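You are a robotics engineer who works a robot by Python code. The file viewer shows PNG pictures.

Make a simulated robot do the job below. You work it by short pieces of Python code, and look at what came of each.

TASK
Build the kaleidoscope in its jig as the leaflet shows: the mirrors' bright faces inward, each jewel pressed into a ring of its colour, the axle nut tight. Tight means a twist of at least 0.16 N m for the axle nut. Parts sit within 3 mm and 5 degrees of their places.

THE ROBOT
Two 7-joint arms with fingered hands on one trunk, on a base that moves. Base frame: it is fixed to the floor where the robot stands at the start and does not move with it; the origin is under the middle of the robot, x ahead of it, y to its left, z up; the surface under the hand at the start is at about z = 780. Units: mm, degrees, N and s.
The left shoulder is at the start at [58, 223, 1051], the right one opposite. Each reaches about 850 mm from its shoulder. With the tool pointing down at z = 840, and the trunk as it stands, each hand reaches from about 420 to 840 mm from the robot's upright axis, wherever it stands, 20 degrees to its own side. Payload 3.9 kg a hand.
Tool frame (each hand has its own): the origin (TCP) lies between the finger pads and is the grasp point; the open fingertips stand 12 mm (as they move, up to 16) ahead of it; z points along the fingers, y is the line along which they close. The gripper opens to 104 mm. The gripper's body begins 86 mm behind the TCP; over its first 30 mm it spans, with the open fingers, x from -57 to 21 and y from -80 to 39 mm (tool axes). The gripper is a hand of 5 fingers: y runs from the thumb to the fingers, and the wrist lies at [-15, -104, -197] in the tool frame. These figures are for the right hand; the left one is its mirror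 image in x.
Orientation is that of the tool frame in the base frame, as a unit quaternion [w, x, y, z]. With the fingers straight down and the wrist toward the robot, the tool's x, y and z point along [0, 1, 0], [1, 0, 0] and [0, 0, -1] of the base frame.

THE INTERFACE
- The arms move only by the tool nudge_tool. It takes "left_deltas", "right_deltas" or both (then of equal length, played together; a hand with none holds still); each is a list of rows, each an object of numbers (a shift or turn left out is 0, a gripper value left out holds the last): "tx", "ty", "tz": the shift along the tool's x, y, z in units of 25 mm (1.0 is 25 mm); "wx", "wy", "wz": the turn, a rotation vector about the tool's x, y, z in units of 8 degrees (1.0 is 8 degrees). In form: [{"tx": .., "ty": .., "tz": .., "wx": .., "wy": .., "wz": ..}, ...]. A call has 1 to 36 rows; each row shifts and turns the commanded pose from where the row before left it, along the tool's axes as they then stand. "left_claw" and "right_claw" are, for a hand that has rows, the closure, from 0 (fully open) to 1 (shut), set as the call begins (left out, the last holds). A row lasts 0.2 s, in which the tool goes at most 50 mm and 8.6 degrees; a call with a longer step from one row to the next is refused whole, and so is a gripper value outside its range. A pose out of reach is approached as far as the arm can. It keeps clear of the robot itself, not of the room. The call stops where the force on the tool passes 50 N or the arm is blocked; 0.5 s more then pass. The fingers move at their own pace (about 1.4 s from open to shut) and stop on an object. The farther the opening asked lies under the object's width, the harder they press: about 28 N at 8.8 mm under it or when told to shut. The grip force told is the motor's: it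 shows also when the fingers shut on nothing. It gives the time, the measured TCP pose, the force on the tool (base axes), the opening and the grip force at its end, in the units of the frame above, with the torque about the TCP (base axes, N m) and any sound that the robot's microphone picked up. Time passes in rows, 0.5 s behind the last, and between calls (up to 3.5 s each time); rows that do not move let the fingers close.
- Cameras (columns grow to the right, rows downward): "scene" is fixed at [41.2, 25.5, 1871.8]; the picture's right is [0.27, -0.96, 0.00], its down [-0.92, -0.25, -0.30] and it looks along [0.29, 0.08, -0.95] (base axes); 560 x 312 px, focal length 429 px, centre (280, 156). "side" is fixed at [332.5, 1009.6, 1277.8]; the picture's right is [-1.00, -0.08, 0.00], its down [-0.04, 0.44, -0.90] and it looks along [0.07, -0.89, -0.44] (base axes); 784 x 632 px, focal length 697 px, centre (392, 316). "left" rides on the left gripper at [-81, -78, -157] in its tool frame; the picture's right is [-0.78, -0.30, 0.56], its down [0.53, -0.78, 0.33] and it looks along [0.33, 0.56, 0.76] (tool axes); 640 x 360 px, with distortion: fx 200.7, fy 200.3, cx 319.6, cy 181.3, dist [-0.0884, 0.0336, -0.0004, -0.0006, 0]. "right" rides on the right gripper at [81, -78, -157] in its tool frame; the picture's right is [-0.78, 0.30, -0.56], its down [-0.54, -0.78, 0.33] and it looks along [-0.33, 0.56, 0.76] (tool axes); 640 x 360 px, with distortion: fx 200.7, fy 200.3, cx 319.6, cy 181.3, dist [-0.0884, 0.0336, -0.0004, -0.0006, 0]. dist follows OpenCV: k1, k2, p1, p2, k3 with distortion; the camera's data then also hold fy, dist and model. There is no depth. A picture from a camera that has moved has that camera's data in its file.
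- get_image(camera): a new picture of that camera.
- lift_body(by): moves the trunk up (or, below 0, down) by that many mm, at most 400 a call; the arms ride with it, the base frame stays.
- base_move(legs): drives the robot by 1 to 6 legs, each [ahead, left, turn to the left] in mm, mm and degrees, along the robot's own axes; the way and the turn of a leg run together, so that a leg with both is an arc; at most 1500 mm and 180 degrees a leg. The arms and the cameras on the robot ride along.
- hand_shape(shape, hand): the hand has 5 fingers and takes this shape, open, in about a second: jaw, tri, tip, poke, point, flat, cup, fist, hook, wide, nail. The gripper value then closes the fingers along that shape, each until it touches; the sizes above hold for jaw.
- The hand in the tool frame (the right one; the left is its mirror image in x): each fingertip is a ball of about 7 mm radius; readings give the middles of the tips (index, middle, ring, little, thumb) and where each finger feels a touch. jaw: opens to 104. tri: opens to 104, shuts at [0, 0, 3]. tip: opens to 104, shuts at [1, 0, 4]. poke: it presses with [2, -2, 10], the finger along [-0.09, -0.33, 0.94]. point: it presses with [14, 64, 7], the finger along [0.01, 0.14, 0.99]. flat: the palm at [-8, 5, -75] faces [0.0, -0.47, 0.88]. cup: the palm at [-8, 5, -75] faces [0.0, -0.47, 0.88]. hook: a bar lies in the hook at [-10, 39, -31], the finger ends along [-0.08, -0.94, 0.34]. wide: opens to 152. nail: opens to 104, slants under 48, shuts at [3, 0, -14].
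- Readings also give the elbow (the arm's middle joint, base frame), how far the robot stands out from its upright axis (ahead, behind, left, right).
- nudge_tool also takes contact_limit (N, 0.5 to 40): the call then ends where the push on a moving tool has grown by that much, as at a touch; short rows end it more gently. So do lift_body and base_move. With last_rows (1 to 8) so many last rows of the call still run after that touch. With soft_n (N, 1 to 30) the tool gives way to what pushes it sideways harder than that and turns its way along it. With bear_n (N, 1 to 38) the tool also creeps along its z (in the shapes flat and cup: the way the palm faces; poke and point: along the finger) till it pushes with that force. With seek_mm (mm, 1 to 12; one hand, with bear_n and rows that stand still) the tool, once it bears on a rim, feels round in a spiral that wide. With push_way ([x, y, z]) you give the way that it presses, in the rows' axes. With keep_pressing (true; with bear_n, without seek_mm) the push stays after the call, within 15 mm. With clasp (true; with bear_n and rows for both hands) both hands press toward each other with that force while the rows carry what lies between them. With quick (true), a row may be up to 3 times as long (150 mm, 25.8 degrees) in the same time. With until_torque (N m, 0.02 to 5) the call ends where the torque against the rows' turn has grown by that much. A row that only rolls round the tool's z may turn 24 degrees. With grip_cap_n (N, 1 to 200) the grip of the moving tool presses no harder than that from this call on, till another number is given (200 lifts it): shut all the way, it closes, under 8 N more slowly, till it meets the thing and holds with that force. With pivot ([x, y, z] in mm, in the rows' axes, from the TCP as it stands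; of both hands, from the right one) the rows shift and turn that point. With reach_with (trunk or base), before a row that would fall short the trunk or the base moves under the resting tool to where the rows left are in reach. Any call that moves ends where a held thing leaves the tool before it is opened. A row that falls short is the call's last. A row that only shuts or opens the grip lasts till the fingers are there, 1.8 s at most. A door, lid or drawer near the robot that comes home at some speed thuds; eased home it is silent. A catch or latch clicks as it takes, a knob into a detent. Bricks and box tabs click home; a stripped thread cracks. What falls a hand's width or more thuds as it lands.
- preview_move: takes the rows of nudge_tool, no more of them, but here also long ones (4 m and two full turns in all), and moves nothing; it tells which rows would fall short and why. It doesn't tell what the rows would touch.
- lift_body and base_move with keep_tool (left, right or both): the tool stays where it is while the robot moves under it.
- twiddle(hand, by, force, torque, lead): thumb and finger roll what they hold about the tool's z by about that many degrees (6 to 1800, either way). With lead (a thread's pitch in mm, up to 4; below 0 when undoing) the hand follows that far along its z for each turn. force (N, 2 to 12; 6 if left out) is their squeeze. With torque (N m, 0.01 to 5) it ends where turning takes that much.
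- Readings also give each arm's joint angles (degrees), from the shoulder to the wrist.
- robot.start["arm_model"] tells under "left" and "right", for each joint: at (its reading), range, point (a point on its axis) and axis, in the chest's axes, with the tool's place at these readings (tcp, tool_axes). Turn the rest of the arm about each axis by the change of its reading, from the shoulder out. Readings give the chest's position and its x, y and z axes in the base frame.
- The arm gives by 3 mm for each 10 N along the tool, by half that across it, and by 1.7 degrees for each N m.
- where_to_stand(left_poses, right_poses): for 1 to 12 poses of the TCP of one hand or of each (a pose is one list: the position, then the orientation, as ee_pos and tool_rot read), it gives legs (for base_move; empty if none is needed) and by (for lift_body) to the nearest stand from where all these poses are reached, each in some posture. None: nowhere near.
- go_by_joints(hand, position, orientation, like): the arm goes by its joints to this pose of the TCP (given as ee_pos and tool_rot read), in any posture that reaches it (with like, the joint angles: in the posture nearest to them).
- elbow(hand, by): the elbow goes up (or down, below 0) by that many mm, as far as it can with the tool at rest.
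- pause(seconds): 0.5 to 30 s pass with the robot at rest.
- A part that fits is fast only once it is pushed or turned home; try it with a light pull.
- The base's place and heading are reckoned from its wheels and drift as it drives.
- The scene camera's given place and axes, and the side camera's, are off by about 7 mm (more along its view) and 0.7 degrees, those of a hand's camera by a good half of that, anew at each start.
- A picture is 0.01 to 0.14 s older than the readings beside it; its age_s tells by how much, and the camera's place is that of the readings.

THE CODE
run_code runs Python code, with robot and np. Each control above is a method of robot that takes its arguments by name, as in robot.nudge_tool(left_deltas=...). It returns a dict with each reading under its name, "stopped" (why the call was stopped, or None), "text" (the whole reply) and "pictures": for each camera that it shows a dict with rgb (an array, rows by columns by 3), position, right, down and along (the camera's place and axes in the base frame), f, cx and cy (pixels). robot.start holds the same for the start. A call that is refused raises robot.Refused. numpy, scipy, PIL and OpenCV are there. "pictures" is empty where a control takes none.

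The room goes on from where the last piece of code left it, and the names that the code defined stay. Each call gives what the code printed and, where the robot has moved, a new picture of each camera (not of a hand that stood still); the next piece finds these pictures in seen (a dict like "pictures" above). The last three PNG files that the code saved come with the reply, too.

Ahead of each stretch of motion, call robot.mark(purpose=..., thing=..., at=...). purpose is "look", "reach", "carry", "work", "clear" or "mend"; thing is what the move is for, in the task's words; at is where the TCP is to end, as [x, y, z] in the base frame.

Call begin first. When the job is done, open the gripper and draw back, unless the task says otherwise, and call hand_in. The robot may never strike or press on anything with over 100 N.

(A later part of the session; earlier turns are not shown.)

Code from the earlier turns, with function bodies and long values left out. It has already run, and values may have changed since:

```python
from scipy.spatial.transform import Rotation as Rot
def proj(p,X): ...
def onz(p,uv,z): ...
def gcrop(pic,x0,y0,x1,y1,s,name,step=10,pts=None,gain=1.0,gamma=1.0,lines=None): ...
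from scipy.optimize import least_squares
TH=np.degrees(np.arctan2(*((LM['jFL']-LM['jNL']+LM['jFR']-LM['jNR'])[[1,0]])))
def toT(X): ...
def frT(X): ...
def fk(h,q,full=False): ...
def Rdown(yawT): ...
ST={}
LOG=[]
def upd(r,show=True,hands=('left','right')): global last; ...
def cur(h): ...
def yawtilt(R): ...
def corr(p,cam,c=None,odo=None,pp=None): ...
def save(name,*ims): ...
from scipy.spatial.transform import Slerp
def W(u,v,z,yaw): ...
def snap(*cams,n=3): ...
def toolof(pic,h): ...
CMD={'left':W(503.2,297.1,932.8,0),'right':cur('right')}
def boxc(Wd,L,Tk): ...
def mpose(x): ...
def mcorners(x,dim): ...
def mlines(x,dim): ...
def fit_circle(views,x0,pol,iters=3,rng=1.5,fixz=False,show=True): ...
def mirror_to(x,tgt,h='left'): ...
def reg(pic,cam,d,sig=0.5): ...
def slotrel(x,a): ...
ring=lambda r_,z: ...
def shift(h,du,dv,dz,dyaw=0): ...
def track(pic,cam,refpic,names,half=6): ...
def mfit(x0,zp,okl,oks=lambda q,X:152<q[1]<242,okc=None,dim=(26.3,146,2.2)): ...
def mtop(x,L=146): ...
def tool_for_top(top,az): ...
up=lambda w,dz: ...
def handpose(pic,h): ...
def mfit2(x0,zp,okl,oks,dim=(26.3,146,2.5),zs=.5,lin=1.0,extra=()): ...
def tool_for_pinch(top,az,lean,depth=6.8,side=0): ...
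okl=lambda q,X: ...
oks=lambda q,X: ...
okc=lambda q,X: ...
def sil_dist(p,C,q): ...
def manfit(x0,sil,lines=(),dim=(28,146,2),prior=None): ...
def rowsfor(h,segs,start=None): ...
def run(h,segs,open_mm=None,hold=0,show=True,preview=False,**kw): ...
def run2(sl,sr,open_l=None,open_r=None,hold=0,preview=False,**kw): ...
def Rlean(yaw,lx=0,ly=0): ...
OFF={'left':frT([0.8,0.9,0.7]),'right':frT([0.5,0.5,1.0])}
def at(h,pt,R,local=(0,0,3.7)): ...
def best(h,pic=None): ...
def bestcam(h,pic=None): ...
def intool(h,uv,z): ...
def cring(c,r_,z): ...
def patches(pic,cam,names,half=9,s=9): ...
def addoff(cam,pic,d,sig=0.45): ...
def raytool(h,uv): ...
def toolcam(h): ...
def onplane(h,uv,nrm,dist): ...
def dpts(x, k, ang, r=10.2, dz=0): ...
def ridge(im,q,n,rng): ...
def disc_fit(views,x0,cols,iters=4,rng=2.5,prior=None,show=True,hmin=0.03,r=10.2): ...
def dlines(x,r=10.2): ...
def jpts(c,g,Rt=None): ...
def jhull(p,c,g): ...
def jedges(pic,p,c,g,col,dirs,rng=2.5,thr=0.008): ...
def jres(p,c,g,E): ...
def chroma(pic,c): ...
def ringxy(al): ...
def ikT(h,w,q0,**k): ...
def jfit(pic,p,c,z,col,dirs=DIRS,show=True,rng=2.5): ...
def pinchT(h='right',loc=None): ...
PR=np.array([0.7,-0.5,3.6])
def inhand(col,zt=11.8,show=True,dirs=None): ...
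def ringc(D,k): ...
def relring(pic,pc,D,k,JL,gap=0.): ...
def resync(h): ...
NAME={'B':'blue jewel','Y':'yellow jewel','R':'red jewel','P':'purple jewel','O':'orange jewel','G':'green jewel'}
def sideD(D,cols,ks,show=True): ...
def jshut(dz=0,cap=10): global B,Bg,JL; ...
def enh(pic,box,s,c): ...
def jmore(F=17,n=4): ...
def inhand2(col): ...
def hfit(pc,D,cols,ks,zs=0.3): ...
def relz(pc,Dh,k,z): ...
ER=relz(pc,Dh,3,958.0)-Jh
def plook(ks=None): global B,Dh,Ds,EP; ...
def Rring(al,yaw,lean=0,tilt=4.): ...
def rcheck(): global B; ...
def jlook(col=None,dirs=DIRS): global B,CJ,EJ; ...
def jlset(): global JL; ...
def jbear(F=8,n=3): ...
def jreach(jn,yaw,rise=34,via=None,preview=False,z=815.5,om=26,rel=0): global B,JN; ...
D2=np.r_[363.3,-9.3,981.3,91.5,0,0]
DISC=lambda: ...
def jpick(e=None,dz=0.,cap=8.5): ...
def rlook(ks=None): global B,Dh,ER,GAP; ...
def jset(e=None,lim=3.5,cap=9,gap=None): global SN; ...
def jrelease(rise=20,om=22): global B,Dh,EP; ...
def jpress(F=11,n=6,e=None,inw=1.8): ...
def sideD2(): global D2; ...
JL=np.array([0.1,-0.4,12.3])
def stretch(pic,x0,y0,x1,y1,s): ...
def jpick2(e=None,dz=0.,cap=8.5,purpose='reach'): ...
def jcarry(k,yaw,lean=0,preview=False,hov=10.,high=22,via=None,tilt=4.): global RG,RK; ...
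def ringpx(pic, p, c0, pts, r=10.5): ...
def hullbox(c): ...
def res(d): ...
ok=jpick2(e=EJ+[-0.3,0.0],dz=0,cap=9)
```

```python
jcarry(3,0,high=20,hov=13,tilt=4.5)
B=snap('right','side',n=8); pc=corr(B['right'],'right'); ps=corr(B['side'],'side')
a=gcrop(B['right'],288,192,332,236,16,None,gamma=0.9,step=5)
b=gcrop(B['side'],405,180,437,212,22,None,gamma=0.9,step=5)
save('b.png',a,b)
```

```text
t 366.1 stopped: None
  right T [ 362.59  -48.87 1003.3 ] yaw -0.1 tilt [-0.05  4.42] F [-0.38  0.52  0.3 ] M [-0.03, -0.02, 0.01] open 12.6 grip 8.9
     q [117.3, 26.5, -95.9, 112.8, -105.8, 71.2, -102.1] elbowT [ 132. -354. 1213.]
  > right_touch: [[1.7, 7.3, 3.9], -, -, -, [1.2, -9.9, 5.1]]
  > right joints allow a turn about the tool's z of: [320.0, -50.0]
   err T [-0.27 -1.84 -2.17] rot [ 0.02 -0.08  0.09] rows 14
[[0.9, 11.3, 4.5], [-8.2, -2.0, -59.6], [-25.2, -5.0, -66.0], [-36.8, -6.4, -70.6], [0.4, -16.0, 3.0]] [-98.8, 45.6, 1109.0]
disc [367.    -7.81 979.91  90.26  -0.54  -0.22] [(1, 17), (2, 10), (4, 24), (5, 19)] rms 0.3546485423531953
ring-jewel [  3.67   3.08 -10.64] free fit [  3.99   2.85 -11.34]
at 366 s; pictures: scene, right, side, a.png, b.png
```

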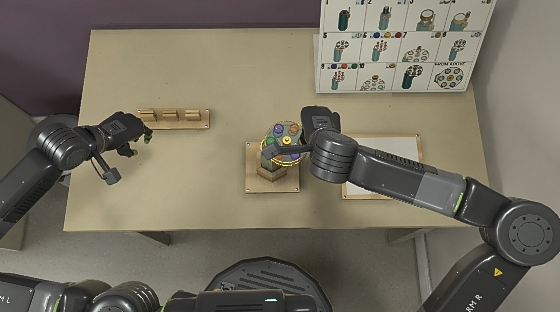

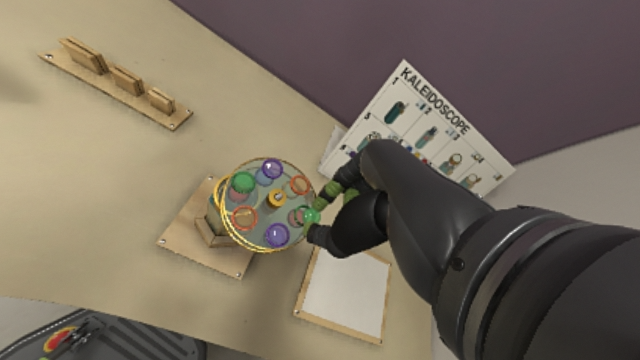

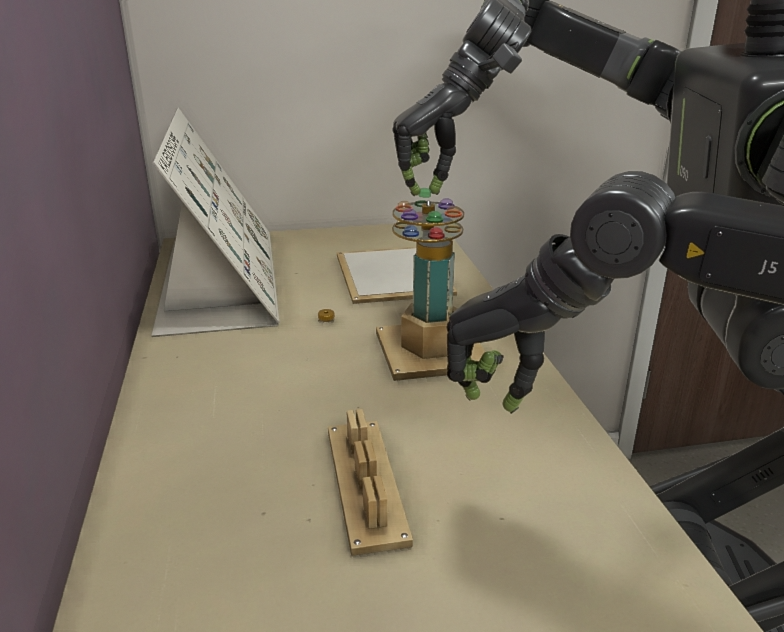

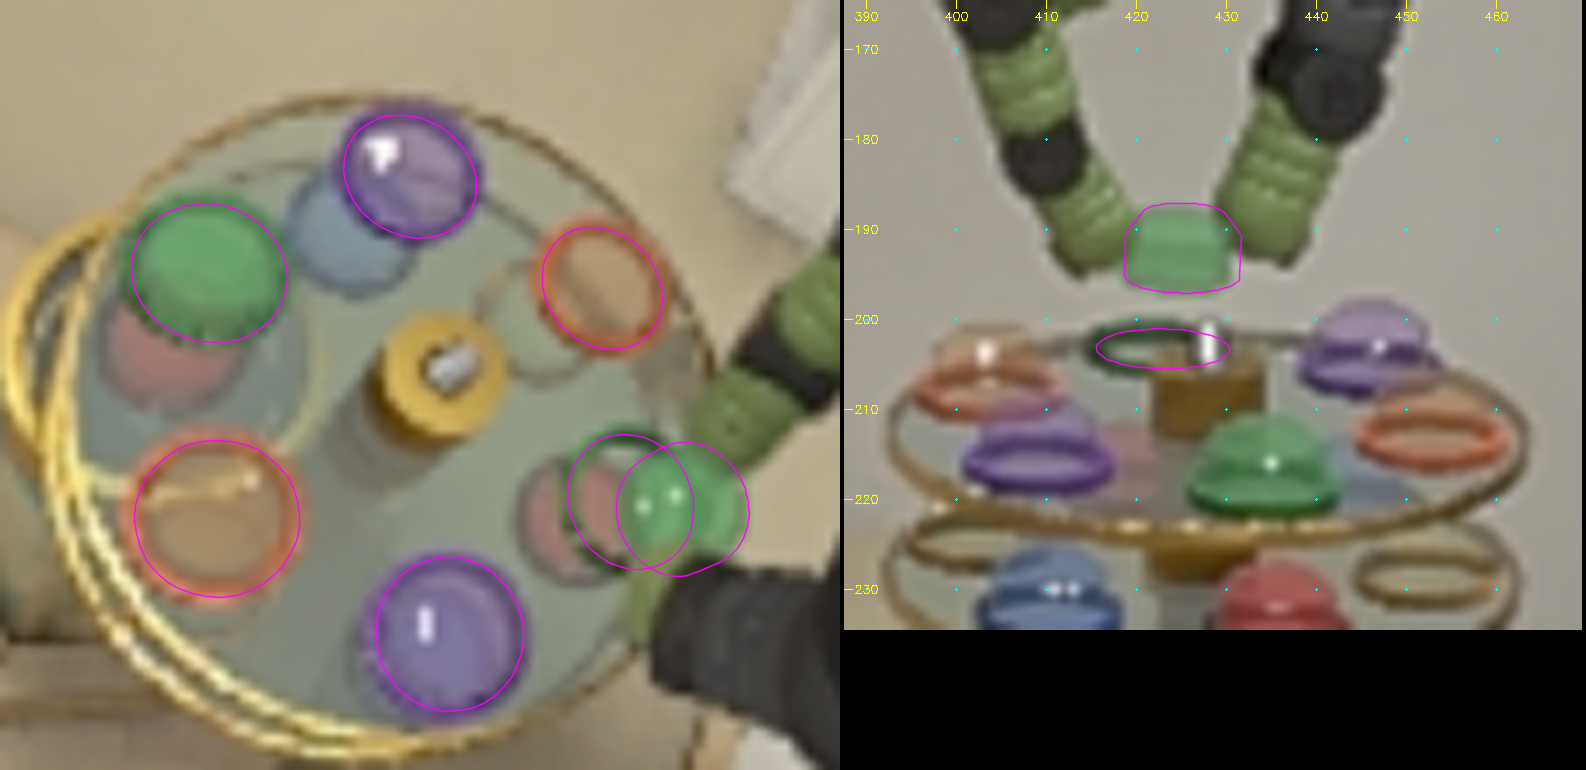

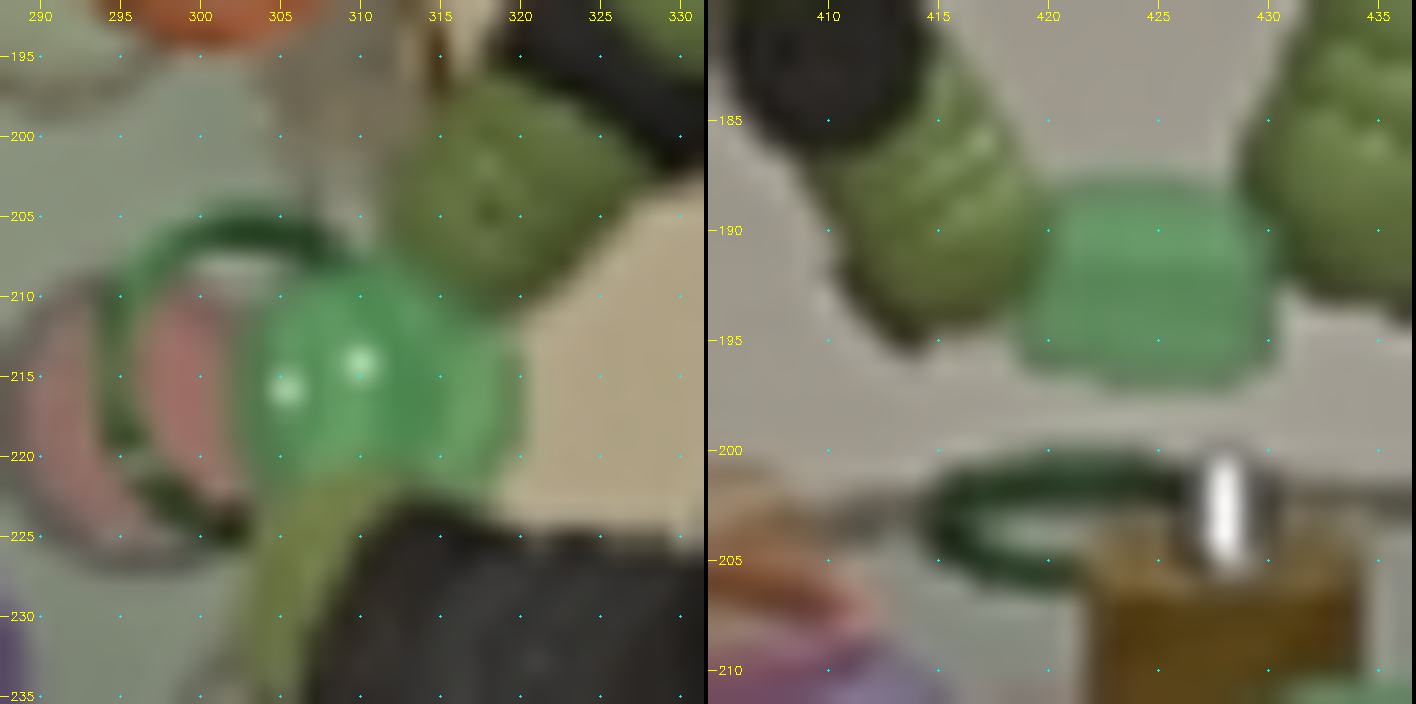

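```python
p,R=toolof(B['right'],'right'); Jh=toT(p+R@JL)
rh=ringpx(B['right'],pc,Jh+ER,[(294.6,215),(303,205.7),(296.2,209),(298,222.3),(302,224.6),(307,207),(312.8,216)])
print('hand ring',rh,'rel',rh-Jh)
rc=ringc(np.r_[D2[:4],0,0],3); qr=proj(pc,frT(rh))[0]
def res(d):
    a=proj(pc,frT(Jh+d))[0]-qr
    b=(proj(ps,frT(rc))[0]-hullbox(rc-d))-(np.array([422.1,203.3])-np.array([424.4,192.35]))
    return np.r_[a/.5,b/.4]
s=least_squares(res,ER); print(s.x,s.fun); E2=s.x
```

```text
ring res [0.15 0.16 0.19 0.13 0.07 0.08 0.25]
hand ring [366.59 -42.85 980.94] rel [  3.42   2.96 -10.64]
[  3.54   2.92 -10.47] [ 0.28 -0.23  0.33  0.2 ]
at 366 s; pictures: none, as the robot has not moved
```

```python
jset(np.array([3.6,3.3]),gap=10.5,lim=4)
```

```text
t 368.8 stopped: stopped in row 11 (right hand): the force on the tool changed by as much as was asked; the commanded pose now lies on the row's line, as far along as the tool got
  right T [365.07 -45.51 991.2 ] yaw -0.1 tilt [0.09 4.24] F [-1.27 -2.35  1.7 ] M [-0.03, 0.0, -0.01] open 10.6 grip 8.7
     q [115.9, 25.8, -96.8, 112.7, -107.7, 70.6, -101.1] elbowT [ 138. -353. 1207.]
  > right_touch: [[1.6, 7.4, 5.0], -, -, -, [0.9, -10.1, 5.6]]
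  > right joints allow a turn about the tool's z of: [320.0, -50.0]
  > heard: snap
  > stopped in row 11 (right hand): the force on the tool changed by as much as was asked; the commanded pose now lies on the row's line, as far along as the tool got
   err T [-1.38 -1.78  6.23] rot [-0.12 -0.26  0.08] rows 13
at 369 s; pictures: scene, right, side, a.png
```

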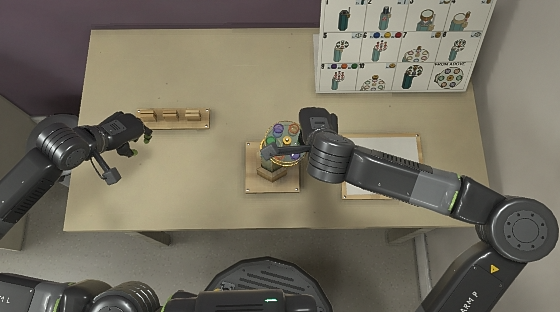

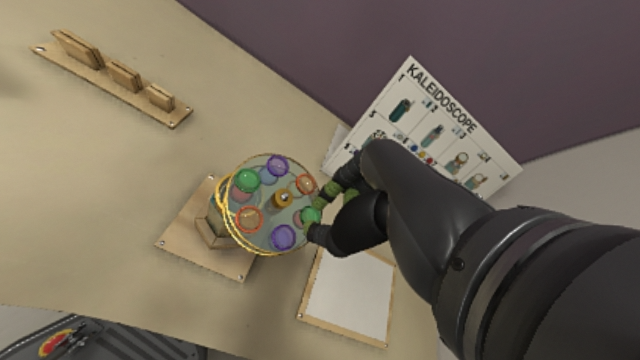

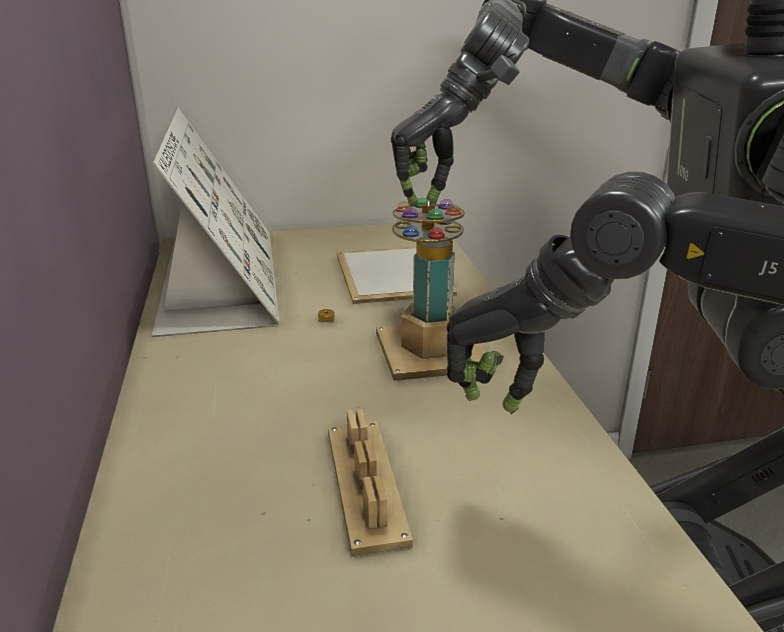

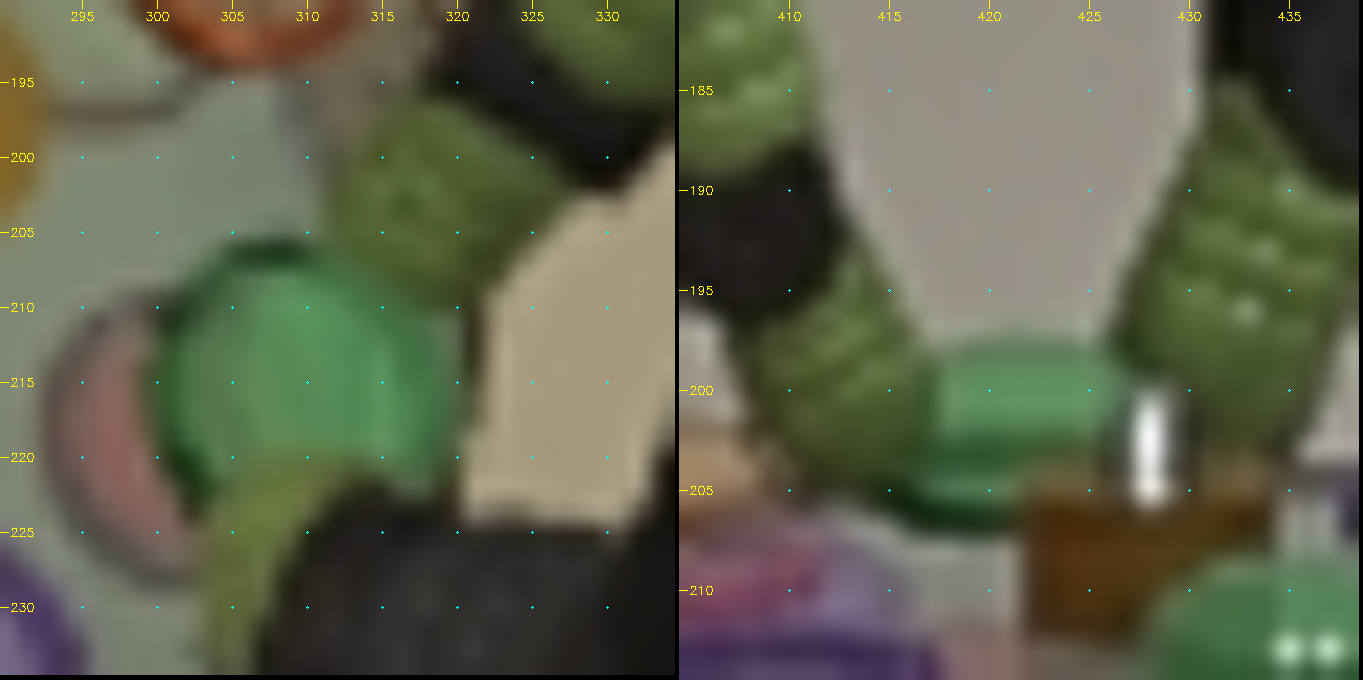

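```python
NUT=np.array([502.5,-105.5,793.])
c=CMD['right']; 
def nutsegs(yaw):
    g=at('right',[NUT[0]+.3,NUT[1]+.8,815],Rdown(yaw),local=PR)
    sl=Slerp([0,1],Rot.from_matrix([c[1],g[1]])); Rm=lambda f:sl([f]).as_matrix()[0]
    return g,[([up(c,4)],dict(n=2,ease=False)),([up(c,34),W(440,-95,1018,Rm(.45)),W(500,-110,930,Rm(.92)),up(g,50),g],dict(v=34,w=7,rounding=40))]
for yaw in (46,50,54):
    g,segs=nutsegs(yaw); run('right',segs,preview=True)
g,segs=nutsegs(48)
for p,R in rowsfor('right',segs)[1]:
    cam=toT(p+R@np.array([81,-78,-157.])); t=toT(p); th=toT(p+R@np.array([0,-45,-30.]))
    print(np.round(t),round(yawtilt(R)[0]),'cam',np.round(cam),'r %.0f'%np.hypot(cam[0]-363.5,cam[1]+9.3),'thumb r %.0f z %.0f'%(np.hypot(th[0]-363.5,th[1]+9.3),th[2]))
B=snap('right','scene',n=4)
save('a.png',gcrop(B['scene'],310,0,500,130,6,None,step=0))
```

```text
14 right hand would fall short: row 9, 10, 11, 12 (row 9: joint 7 at its end (1 is at the shoulder); short by 21.0 mm and 4.0 degrees; another posture of the arm reaches the last pose; with reach_with the robot looks for a place from which the rows are in reach)
15 right hand would fall short: row 9, 10, 11, 12, 13 (row 9: joint 7 at its end (1 is at the shoulder); short by 9.0 mm and 2.0 degrees; another posture of the arm reaches the last pose; with reach_with the robot looks for a place from which the rows are in reach)
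15 right hand would fall short: row 9, 10, 11, 12, 13 (row 9: joint 7 at its end (1 is at the shoulder); short by 14.0 mm and 3.0 degrees; another posture of the arm reaches the last pose; with reach_with the robot looks for a place from which the rows are in reach)
[366. -44. 991.] 0 cam [ 289.   25. 1154.] r 82 thumb r 56 z 1021
[366. -44. 993.] 0 cam [ 289.   25. 1156.] r 82 thumb r 56 z 1023
[366. -44. 995.] 0 cam [ 289.   25. 1158.] r 82 thumb r 56 z 1025
[ 366.  -44. 1011.] 0 cam [ 289.   25. 1174.] r 82 thumb r 56 z 1041
[ 378.  -52. 1024.] 3 cam [ 296.   13. 1186.] r 71 thumb r 56 z 1054
[ 400.  -67. 1022.] 10 cam [ 310.  -10. 1183.] r 54 thumb r 68 z 1052
[ 421.  -82. 1019.] 16 cam [ 325.  -34. 1180.] r 46 thumb r 88 z 1049
[ 441.  -93. 1009.] 22 cam [ 339.  -54. 1168.] r 51 thumb r 108 z 1038
[ 459. -100.  990.] 29 cam [ 353.  -71. 1149.] r 63 thumb r 126 z 1019
[ 476. -104.  965.] 35 cam [ 367.  -86. 1123.] r 77 thumb r 143 z 995
[ 492. -108.  940.] 42 cam [ 380. -100. 1097.] r 93 thumb r 160 z 970
[ 500. -108.  912.] 45 cam [ 388. -107. 1069.] r 101 thumb r 168 z 942
[ 502. -106.  881.] 47 cam [ 390. -109. 1038.] r 103 thumb r 169 z 911
[ 503. -105.  850.] 48 cam [ 391. -109. 1007.] r 103 thumb r 170 z 880
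[ 503. -105.  828.] 48 cam [ 391. -109.  985.] r 103 thumb r 170 z 858
[ 503. -105.  818.] 48 cam [ 391. -109.  975.] r 103 thumb r 170 z 848
at 369 s; pictures: scene, side, a.png
```

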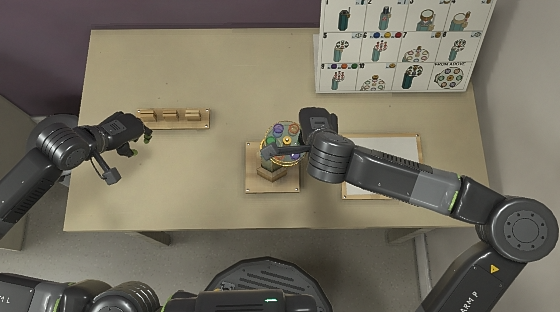

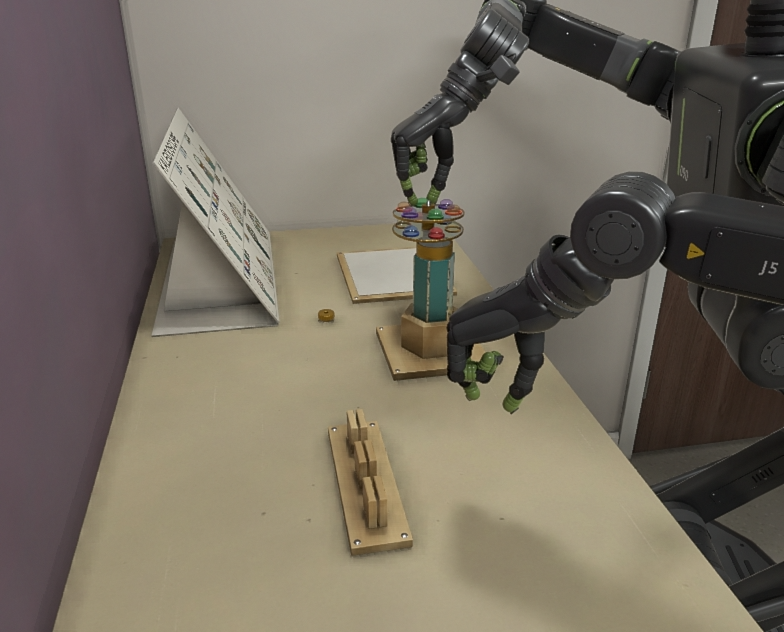

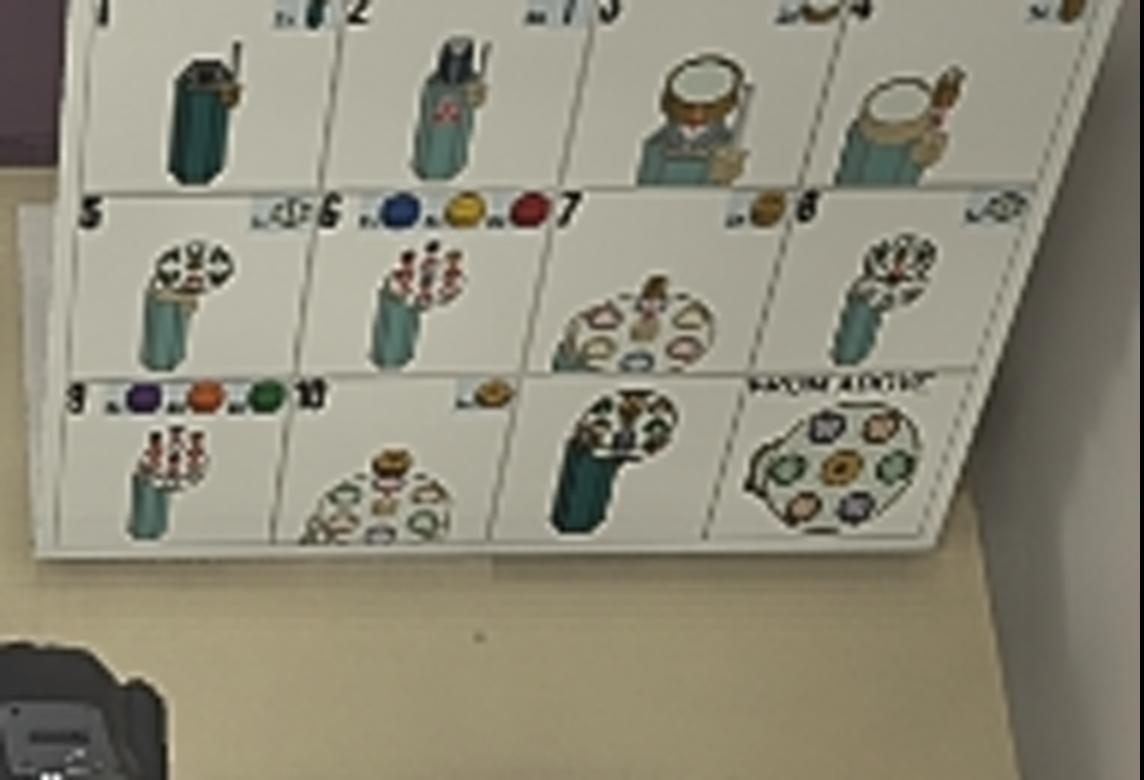

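```python
def nutsegs(yaw,y1=12,y2=28,y3=40):
    g=at('right',[NUT[0]+.3,NUT[1]+.8,815],Rdown(yaw),local=PR)
    return g,[([up(c,4)],dict(n=2,ease=False)),([up(c,34),W(440,-95,1018,y1),W(500,-110,930,y2),W(503,-106,868,y3),g],dict(v=32,w=7,rounding=40))]
for a_ in ((46,12,28,40),(46,10,24,36),(44,10,22,34),(42,8,20,33),(48,10,24,38)):
    g,segs=nutsegs(*a_); print(a_,end=' '); run('right',segs,preview=True)
print(robot.start['arm_model']['right'])
```

```text
(46, 12, 28, 40) 15 right hand would fall short: row 11, 12, 13, 14, 15 (row 11: joint 7 at its end (1 is at the shoulder); short by 4.0 mm and 1.0 degrees; another posture of the arm reaches the last pose; with reach_with the robot looks for a place from which the rows are in reach)
(46, 10, 24, 36) 15 right hand would fall short: row 12, 13, 14, 15 (row 12: joint 7 at its end (1 is at the shoulder); short by 12.0 mm and 2.0 degrees; another posture of the arm reaches the last pose; with reach_with the robot looks for a place from which the rows are in reach)
(44, 10, 22, 34) 15 right hand would fall short: row 13, 14, 15 (row 13: joint 7 at its end (1 is at the shoulder); short by 28.0 mm and 6.0 degrees; another posture of the arm reaches the last pose; with reach_with the robot looks for a place from which the rows are in reach)
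(42, 8, 20, 33) 15 right hand would fall short: row 13, 14, 15 (row 13: joint 7 at its end (1 is at the shoulder); short by 24.0 mm and 5.0 degrees; another posture of the arm reaches the last pose; with reach_with the robot looks for a place from which the rows are in reach)
(48, 10, 24, 38) 15 right hand would fall short: row 12, 13, 14, 15 (row 12: joint 7 at its end (1 is at the shoulder); short by 18.0 mm and 4.0 degrees; another posture of the arm reaches the last pose; with reach_with the robot looks for a place from which the rows are in reach)
{'at': [111.01, 39.42, -52.83, 95.0, -109.0, 110.71, -134.37], 'range': [[-66.0, 170.0], [-23.0, 147.0], [-147.0, 147.0], [2.0, 144.0], [-164.0, 164.0], [-115.0, 115.0], [-172.0, 172.0]], 'point': [[37.7, -154.0, 0.3], [37.7, -223.6, 0.3], [108.6, -286.0, 27.6], [278.9, -419.3, 106.3], [312.1, -366.2, 182.7], [351.3, -228.8, 330.6], [391.4, -228.8, 292.9]], 'axis': [[0.0001, -1.0, -0.0005], [0.3604, 0.0005, -0.9328], [0.7207, -0.635, 0.2781], [-0.645, -0.4671, 0.6048], [0.1904, 0.6683, 0.7192], [-0.4898, 0.6995, -0.5204], [0.7285, 0.0004, -0.6851]], 'slides': [False, False, False, False, False, False, False], 'tcp': [487.6, -213.7, 153.9], 'tool_axes': [[-0.0001, 1.0, 0.0005], [0.9855, 0.0, 0.1695], [0.1695, 0.0005, -0.9855]]}
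at 369 s; pictures: scene, side
```

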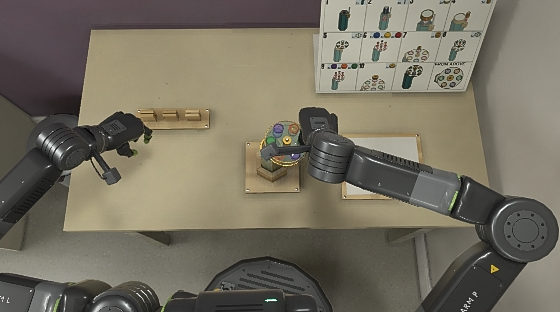

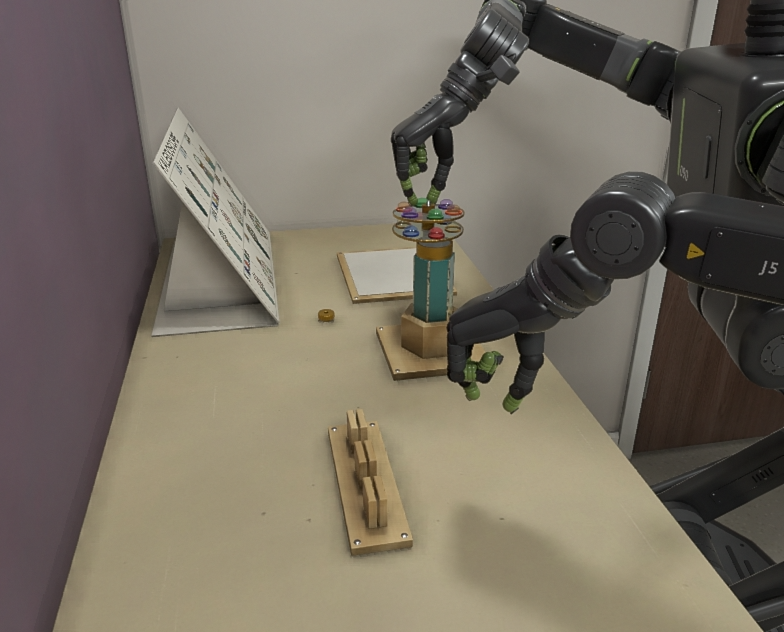

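```python
cP=np.array(ST['chest position']); cR=np.array(ST['chest axes']).T
print(cP,cR, TH)
print(robot.elbow.__doc__)
```

```text
[ -98.8   45.4 1109. ] [[ 0.99  0.    0.1 ]
 [-0.    1.    0.  ]
 [-0.1  -0.    0.99]] 15.451954821075448
None
at 369 s; pictures: none, as the robot has not moved
```

```python
q0=np.array(ST['right_joint angles'])
def selfmo(w,q3):
    p=cR.T@(w[0]-cP); R=cR.T@w[1]
    def res(x):
        q=np.r_[x[:2],q3,x[2:]]; pp,RR,pts,axs=fk('right',q,True)
        return np.r_[p-pp,200*Rot.from_matrix(R@RR.T).as_rotvec()]
    s=least_squares(res,[105,45,90,-100,45,-160]); q=np.r_[s.x[:2],q3,s.x[2:]]
    pts=fk('right',q,True)[2]
    return q,np.linalg.norm(s.fun),toT(pts@cR.T+cP)
for yaw,lx,ly in ((30,0,0),(36,0,0),(44,0,0),(30,-8,0),(30,0,-8),(36,0,-8),(36,0,8),(20,-15,0)):
    w=at('right',[NUT[0],NUT[1],789.5],Rlean(yaw,lx,ly),local=PR)
    cam=toT(w[0]+w[1]@np.array([81,-78,-157.]))
    print(yaw,lx,ly,'cam',np.round(cam),'r %.0f'%np.hypot(cam[0]-363.5,cam[1]+9.3))
    for q3 in (-80,-90,-100,-110,-120,-130):
        q,e,pts=selfmo(w,q3); print('    ',np.round(q),'%.1f'%e,np.round(pts[3]))
```

```text
30 0 0 cam [395. -75. 949.] r 73
     [  77.   20.  -80.   70. -110.   50. -175.] 0.0 [ 158. -323. 1009.]
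     [  83.   20.  -90.   70. -104.   45. -173.] 0.0 [ 164. -327. 1036.]
     [  89.   20. -100.   70.  -98.   39. -171.] 0.0 [ 170. -327. 1063.]
     [  94.   18. -110.   70.  -90.   33. -170.] 0.0 [ 176. -321. 1090.]
     [  99.   16. -120.   70.  -81.   27. -171.] 0.0 [ 182. -311. 1116.]
     [ 104.   13. -130.   70.  -69.   21. -175.] 0.0 [ 188. -295. 1141.]
36 0 0 cam [392. -87. 949.] r 82
     [  78.   19.  -80.   67. -104.   50. -186.] 0.0 [ 160. -322. 1011.]
     [  83.   20.  -90.   67.  -97.   45. -184.] 0.0 [ 166. -325. 1037.]
     [  89.   19. -100.   67.  -89.   39. -184.] 0.0 [ 171. -325. 1063.]
     [  94.   18. -110.   67.  -80.   33. -185.] 0.0 [ 177. -319. 1089.]
     [  99.   16. -120.   67.  -70.   28. -188.] 0.0 [ 183. -309. 1114.]
     [ 104.   12. -130.   67.  -55.   23. -194.] 0.0 [ 189. -294. 1138.]
44 0 0 cam [ 390. -102.  949.] r 97
     [  78.   18.  -80.   63.  -95.   51. -200.] 0.0 [ 164. -317. 1014.]
     [  83.   19.  -90.   63.  -87.   46. -200.] 0.0 [ 169. -320. 1038.]
     [  89.   18. -100.   63.  -78.   41. -201.] 0.0 [ 174. -319. 1063.]
     [  94.   17. -110.   63.  -67.   35. -204.] 0.0 [ 180. -314. 1087.]
     [  98.   15. -120.   63.  -55.   31. -208.] 0.0 [ 186. -305. 1110.]
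     [ 103.   12. -130.   63.  -39.   27. -216.] 0.0 [ 191. -291. 1132.]
30 -8 0 cam [406. -95. 959.] r 96
     [  78.   19.  -80.   64.  -97.   49. -183.] 0.0 [ 160. -323. 1012.]
     [  83.   20.  -90.   64.  -90.   44. -182.] 0.0 [ 165. -326. 1036.]
     [  88.   19. -100.   64.  -81.   39. -183.] 0.0 [ 171. -325. 1061.]
     [  93.   18. -110.   64.  -71.   34. -185.] 0.0 [ 176. -321. 1085.]
     [  98.   16. -120.   64.  -59.   29. -190.] 0.0 [ 182. -311. 1109.]
     [ 103.   13. -130.   64.  -43.   24. -198.] 0.0 [ 188. -297. 1131.]
30 0 -8 cam [376. -86. 937.] r 78
     [  75.   24.  -80.   76. -115.   42. -172.] 0.0 [ 140. -344.  999.]
     [  81.   25.  -90.   76. -110.   36. -168.] 0.0 [ 147. -348. 1026.]
     [  87.   24. -100.   76. -106.   30. -165.] 0.0 [ 154. -348. 1054.]
     [  93.   23. -110.   76. -101.   25. -162.] 0.0 [ 162. -343. 1082.]
     [  98.   20. -120.   76.  -96.   18. -159.] 0.0 [ 170. -332. 1110.]
     [ 104.   17. -130.   76.  -89.   12. -158.] 0.0 [ 178. -317. 1136.]
36 0 -8 cam [375. -99. 937.] r 91
     [  75.   24.  -80.   73. -105.   41. -185.] 0.0 [ 142. -343. 1001.]
     [  81.   24.  -90.   73.  -99.   35. -183.] 0.0 [ 149. -347. 1028.]
     [  87.   24. -100.   73.  -93.   30. -182.] 0.0 [ 155. -346. 1055.]
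     [  92.   22. -110.   73.  -85.   24. -182.] 0.0 [ 163. -341. 1081.]
     [  98.   20. -120.   73.  -74.   18. -185.] 0.0 [ 170. -332. 1108.]
     [ 103.   17. -130.   73.  -56.   12. -195.] 0.0 [ 178. -316. 1133.]
36 0 8 cam [411. -73. 958.] r 79
     [  80.   14.  -80.   60. -103.   59. -188.] 0.0 [ 178. -295. 1021.]
     [  85.   14.  -90.   60.  -95.   54. -187.] 0.0 [ 183. -298. 1045.]
     [  90.   14. -100.   60.  -86.   48. -187.] 0.0 [ 187. -297. 1069.]
     [  95.   12. -110.   60.  -76.   43. -188.] 0.0 [ 192. -292. 1092.]
     [  99.   10. -120.   60.  -66.   38. -190.] 0.0 [ 196. -282. 1115.]
     [ 103.    7. -130.   60.  -53.   33. -195.] 0.0 [ 200. -268. 1136.]
20 -15 0 cam [417. -99. 964.] r 104
     [  77.   21.  -80.   66.  -98.   47. -171.] 0.0 [ 153. -331. 1008.]
     [  82.   22.  -90.   66.  -90.   42. -170.] 0.0 [ 159. -334. 1033.]
     [  87.   21. -100.   66.  -82.   36. -171.] 0.0 [ 165. -334. 1057.]
     [  93.   20. -110.   66.  -73.   31. -173.] 0.0 [ 171. -329. 1082.]
     [  98.   18. -120.   66.  -60.   26. -177.] 0.0 [ 178. -320. 1106.]
     [ 102.   15. -130.   66.  -44.   21. -186.] 0.0 [ 184. -306. 1129.]
at 369 s; pictures: none, as the robot has not moved
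```

```python
cP0=cP.copy()
for dx,dy in ((0,-100),(60,-60),(100,-40),(100,-80),(80,-120),(130,-60),(130,-20)):
    cP=cP0+[dx,dy,0]; print(dx,dy)
    for nm,w in (('nut44',at('right',[NUT[0],NUT[1],789.5],Rdown(44),local=PR)),('nut48',at('right',[NUT[0],NUT[1],789.5],Rdown(48),local=PR)),('axle30',at('right',[363.5,-9.3,1000],Rdown(30),local=PR))):
        q,e,pts=selfmo(w,-105 if nm[0]=='n' else -97); print('    ',nm,np.round(q),'%.1f'%e,np.round(pts[3]))
cP=cP0
def pose7(w): return [float(x) for x in w[0]]+[float(x) for x in np.roll(Rot.from_matrix(w[1]).as_quat(),1)]
print([ (l['t'],l.get('robot x, y, heading'),l.get('stands out')) for l in LOG[:8]])
print(robot.start['text'][-900:])
```

```text
0 -100
     nut44 [  90.    2. -105.   51.  -74.   39. -197.] 0.0 [ 183. -332. 1068.]
     nut48 [  90.    1. -105.   48.  -68.   40. -206.] 0.0 [ 184. -328. 1067.]
     axle30 [ 117.    7.  -97.   94.  -96.   57. -131.] 0.0 [ 157. -351. 1222.]
60 -60
     nut44 [  91.   16. -105.   77.  -93.   36. -177.] 0.0 [ 223. -384. 1077.]
     nut48 [  91.   16. -105.   75.  -87.   36. -185.] 0.0 [ 224. -383. 1076.]
     axle30 [ 121.   14.  -97.  111.  -99.   59. -120.] 0.0 [ 202. -365. 1240.]
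100 -40
     nut44 [  91.   23. -105.   90. -103.   37. -166.] 0.0 [ 247. -408. 1078.]
     nut48 [  91.   23. -105.   88.  -97.   36. -175.] 0.0 [ 248. -407. 1078.]
     axle30 [ 124.   17.  -97.  121. -100.   59. -113.] 0.0 [ 231. -369. 1254.]
100 -80
     nut44 [  91.   16. -105.   86. -104.   38. -162.] 0.0 [ 256. -415. 1076.]
     nut48 [  91.   16. -105.   84.  -98.   37. -171.] 0.0 [ 256. -415. 1076.]
     axle30 [ 124.   10.  -97.  115. -100.   59. -111.] 0.0 [ 237. -369. 1259.]
80 -120
     nut44 [  91.    8. -105.   75.  -99.   37. -167.] 0.0 [ 245. -407. 1075.]
     nut48 [  91.    8. -105.   74.  -93.   37. -176.] 0.0 [ 245. -406. 1074.]
     axle30 [ 123.    3.  -97.  105.  -99.   59. -115.] 0.0 [ 223. -368. 1252.]
130 -60
     nut44 [  91.   22. -105.   95. -111.   39. -156.] 0.0 [ 275. -429. 1076.]
     nut48 [  91.   22. -105.   94. -106.   38. -164.] 0.0 [ 275. -429. 1076.]
     axle30 [ 127.   12.  -97.  122. -100.   59. -106.] 0.0 [ 258. -369. 1273.]
130 -20
     nut44 [  91.   28. -105.   99. -109.   38. -160.] 0.0 [ 263. -421. 1077.]
     nut48 [  91.   28. -105.   97. -104.   37. -168.] 0.0 [ 263. -420. 1077.]
     axle30 [ 127.   20.  -97.  128. -100.   60. -108.] 0.0 [ 251. -370. 1265.]
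[(0.0, [-1.1, 1.5, -0.1], [606.0, 423.0, 552.0, 499.0]), (1.8, [-97.5, 43.9, -0.1], [607.0, 423.0, 551.0, 498.0]), (3.1, [-97.5, 43.9, -0.1], [606.0, 403.0, 541.0, 502.0]), (4.0, [-97.4, 43.9, -0.1], [606.0, 403.0, 540.0, 502.0]), (7.1, [-97.4, 43.9, -0.1], [606.0, 404.0, 595.0, 501.0]), (8.4, [-97.4, 43.9, -0.1], [606.0, 404.0, 600.0, 501.0]), (9.9, [-97.4, 43.9, -0.1], [606.0, 404.0, 600.0, 500.0]), (14.1, [-97.4, 43.9, -0.1], [606.0, 405.0, 470.0, 502.0])]
ertips: [[-5.9, 57.8, 3.2], [10.9, 58.4, 4.0], [28.4, 60.0, -0.4], [43.5, 57.3, -19.7], [0.0, -58.9, 2.3]]
left_joint angles: [103.4, 51.5, -38.5, 97.1, 71.3, -115.3, 32.2]
left_elbow: [268.1, 470.6, 1082.2]
right_ee_pos: [528.4, -212.4, 1124.3]
right_tool_rot: [-0.001, 0.707, 0.708, 0.0]
right_wrist_force: [0.1, -0.1, -0.4]
right_moment: [-0.01, -0.01, 0.0]
right_opening: 103.6
right_gripper_force: 0.0
right_shape: jaw
right_fingertips: [[5.8, 57.8, 4.0], [-11.1, 58.5, 4.3], [-28.4, 59.4, -0.5], [-42.7, 57.3, -19.3], [-0.8, -58.5, 2.3]]
right_joint angles: [111.0, 39.4, -52.8, 95.0, -109.0, 110.7, -134.4]
right_elbow: [312.8, -418.7, 1116.1]
trunk travel left (down, up): [-175.0, 216.0]
robot x, y, heading: [-1.1, 1.5, -0.1]
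stands out: [606.0, 423.0, 552.0, 499.0]
chest position: [21.3, 0.5, 1056.4]
chest axes: [[0.9857, -0.0001, -0.1686], [0.0, 1.0, -0.0005], [0.1686, 0.0005, 0.9857]]
at 369 s; pictures: none, as the robot has not moved
```

```python
ps=corr(B['side'] if 'side' in B else seen['side'],'side')
ql=np.array(ST['left_joint angles']); pts=fk('left',ql,True)[2]@cR.T+cP
pl,Rl=cur('left'); allp=np.vstack([pts[3:],pl+Rl@np.array([-81,-78,-157.]),pl+Rl@np.array([0,20,-90.]),pl])
for d in ([0,0,0],[98,-65,0]):
    print(np.round(toT(allp+d)).tolist()); print('   px',np.round(proj(ps,allp+d)).tolist())
print(proj(ps,frT([363.5,-9.3,995])),proj(ps,frT(NUT)))
```

```text
[[70.0, 597.0, 1094.0], [157.0, 550.0, 1098.0], [314.0, 418.0, 1106.0], [339.0, 396.0, 1062.0], [273.0, 329.0, 1063.0], [400.0, 325.0, 996.0], [386.0, 339.0, 906.0]]
   px [[1137.0, 308.0], [950.0, 283.0], [627.0, 220.0], [578.0, 265.0], [614.0, 232.0], [476.0, 307.0], [490.0, 395.0]]
[[147.0, 509.0, 1094.0], [234.0, 462.0, 1098.0], [391.0, 329.0, 1106.0], [416.0, 307.0, 1062.0], [350.0, 240.0, 1063.0], [478.0, 236.0, 996.0], [463.0, 251.0, 906.0]]
   px [[907.0, 263.0], [754.0, 243.0], [494.0, 193.0], [458.0, 235.0], [502.0, 207.0], [378.0, 276.0], [395.0, 358.0]]
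[[428.77 201.17]] [[325.75 311.95]]
at 369 s; pictures: none, as the robot has not moved
```

```python
q=ql.copy()
for f in (0,.33,.66,1):
    cP=cP0+f*np.array([98,-65,0]); q,e,m,pts=ikT('left',cur('left'),q); print(np.round(q),'%.1f %.1f'%(e,m),np.round(pts[3]),np.round(proj(ps,frT(pts[3:6]))).tolist())
cP=cP0
```

```text
[104.  98. -97. 123.  90. -55.  -2.] 0.0 21.1 [  73.  597. 1099.] [[1136.0, 301.0], [947.0, 279.0], [623.0, 223.0]]
[101. 106. -94. 125.  94. -55.  -9.] 0.0 19.3 [  57.  573. 1098.] [[1113.0, 285.0], [941.0, 270.0], [623.0, 223.0]]
[ 99. 113. -92. 126.  99. -56. -16.] 0.0 18.5 [  42.  543. 1099.] [[1084.0, 265.0], [931.0, 257.0], [623.0, 223.0]]
[ 98. 120. -91. 125. 103. -57. -25.] 0.0 18.6 [  28.  508. 1099.] [[1048.0, 245.0], [916.0, 244.0], [623.0, 223.0]]
at 369 s; pictures: none, as the robot has not moved
```

```python
c=CMD['right']
robot.mark(purpose='clear',thing=NAME['G'],at=list(c[0]+[0,0,32]))
r=run('right',[([up(c,4)],dict(n=2,ease=False)),([(c[0]+[0,0,32],Rdown(3))],dict(n=2,ease=False))],open_mm=38)
if r['stopped'] is None:
    robot.mark(purpose='reach',thing='axle nut',at=list(frT([NUT[0],NUT[1],802])))
    r=robot.base_move(legs=[[100,-68,0]],keep_tool='left'); upd(r); print(r['robot x, y, heading'],r['chest position'])
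    B=snap('right','side','scene',n=4)
    save('a.png',gcrop(B['side'],385,180,475,260,9,None,gamma=0.7))
```

```text
t 370.1 stopped: None
  right T [ 365.27  -46.29 1022.4 ] yaw 2.8 tilt [-0.14  0.18] F [ 0.01  0.41 -0.2 ] M [0.0, -0.03, 0.0] open 37.3 grip 0.1
     q [119.5, 24.3, -94.9, 110.0, -102.8, 73.6, -107.8] elbowT [ 135. -341. 1226.]
  > right joints allow a turn about the tool's z of: [150.0, -40.0]
   err T [-1.18 -2.56 -0.8 ] rot [0.13 0.19 0.22] rows 4
t 373.4 stopped: None
  left T [383.82 340.96 905.  ] yaw -41.9 tilt [0.17 0.65] F [ 0.04 -0.22  0.4 ] M [-0.02, -0.01, 0.0] open 24.8 grip 0.0
     q [108.6, 121.2, -96.6, 125.8, 100.8, -63.2, -24.2] elbowT [  26.  504. 1065.]
  right T [ 442.59 -134.79 1022.4 ] yaw 2.5 tilt [0.11 0.23] F [ 0.42 -0.74 -0.4 ] M [0.0, 0.01, 0.0] open 39.0 grip 0.1
     q [119.5, 24.2, -94.5, 110.1, -103.0, 74.0, -107.7] elbowT [ 213. -434. 1224.]
[-3.7, -21.8, -0.0] [-1.1, -20.5, 1107.2]
at 373 s; pictures: scene, right, side, a.png
```

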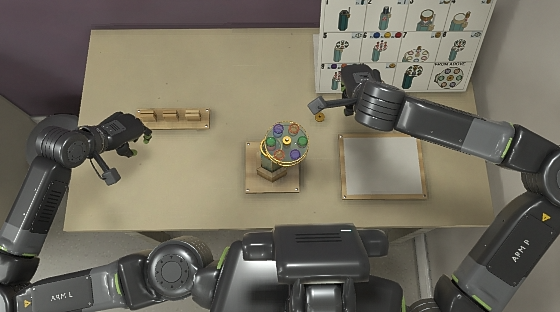

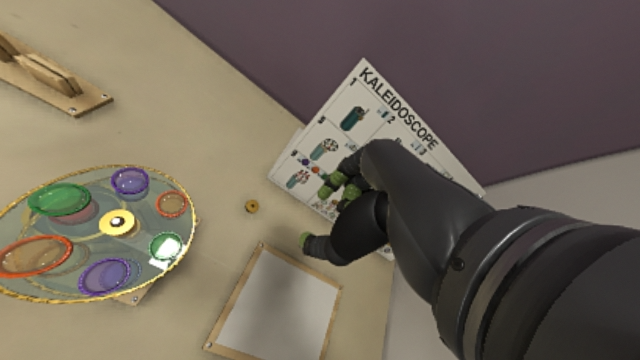

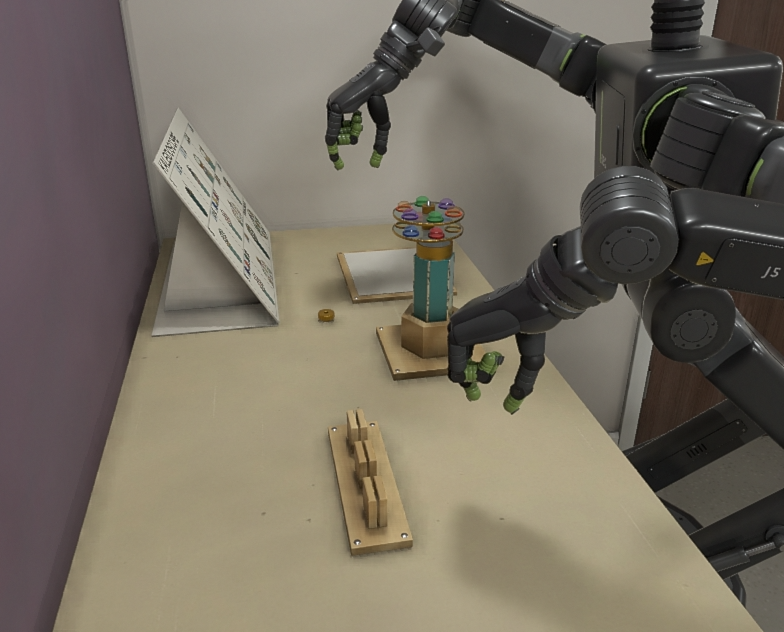

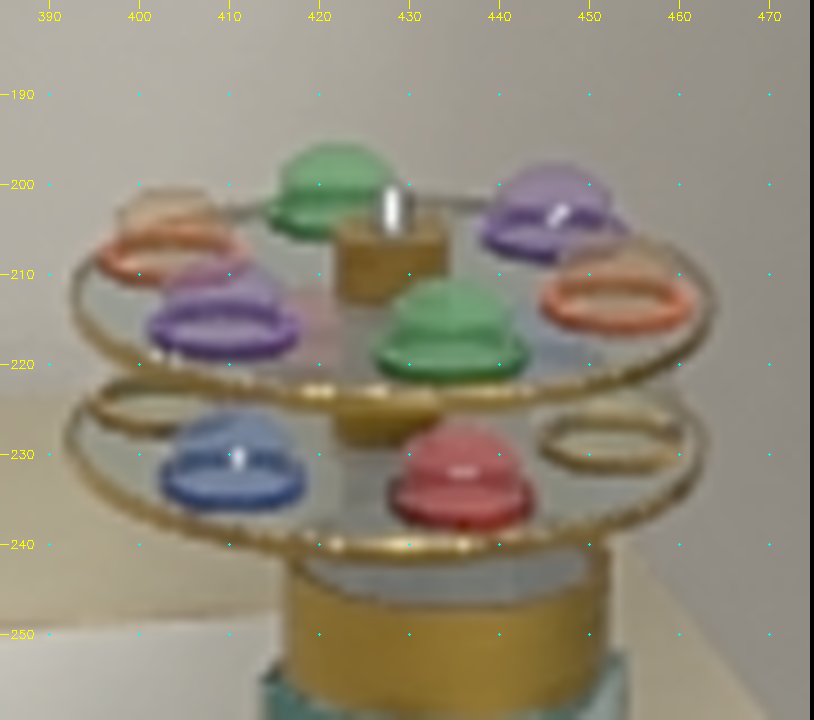

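```python
CMD['right']=(cur('right')[0]-OFF['right'],cur('right')[1]); CMD['left']=cur('left')
cP=np.array(ST['chest position']); cR=np.array(ST['chest axes']).T
pc=corr(B['right'],'right')
print('axle hub top',toT(onz(pc,(117,221.5),989.5)),'nut',toT(onz(pc,(252.5,206),793)))
save('a.png',gcrop(B['right'],0,155,210,310,6,None,step=20),gcrop(B['right'],237,191,267,221,12,None,step=5))
c=CMD['right']
def nutsegs(yaw,y1=18,y2=36):
    g=at('right',[NUT[0]+.3,NUT[1]+.8,815],Rdown(yaw),local=PR)
    return g,[([W(485,-125,950,y1),W(503,-110,880,y2),g],dict(v=32,w=7.5,rounding=40))]
for a_ in ((44,20,38),(46,20,39),(48,20,40)):
    g,segs=nutsegs(*a_); print(a_,end=' '); run('right',segs,preview=True)
g,segs=nutsegs(45,20,39)
for p,R in rowsfor('right',segs)[1]:
    cam=toT(p+R@np.array([81,-78,-157.])); t=toT(p)
    print(np.round(t),round(yawtilt(R)[0]),'cam',np.round(cam),'r %.0f'%np.hypot(cam[0]-363.5,cam[1]+9.3))
```

```text
axle hub top [[363.02  -6.79 989.5 ]] nut [[ 500.57 -105.69  793.  ]]
(44, 20, 38) 9 every row is in reach
(46, 20, 39) 9 every row is in reach
(48, 20, 40) 9 every row is in reach
[ 442. -135. 1021.] 3 cam [ 360.  -58. 1179.] r 49
[ 450. -133. 1009.] 6 cam [ 364.  -61. 1166.] r 52
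[ 465. -130.  983.] 12 cam [ 372.  -67. 1140.] r 58
[ 479. -126.  957.] 18 cam [ 379.  -73. 1114.] r 66
[ 489. -121.  931.] 25 cam [ 384.  -81. 1088.] r 74
[ 496. -115.  905.] 32 cam [ 387.  -88. 1062.] r 83
[ 501. -111.  878.] 39 cam [ 390.  -97. 1035.] r 92
[ 503. -108.  849.] 42 cam [ 391. -100. 1006.] r 94
[ 503. -106.  828.] 44 cam [ 391. -102.  985.] r 97
[ 503. -105.  818.] 45 cam [ 391. -103.  975.] r 98
at 373 s; pictures: scene, side, a.png
```

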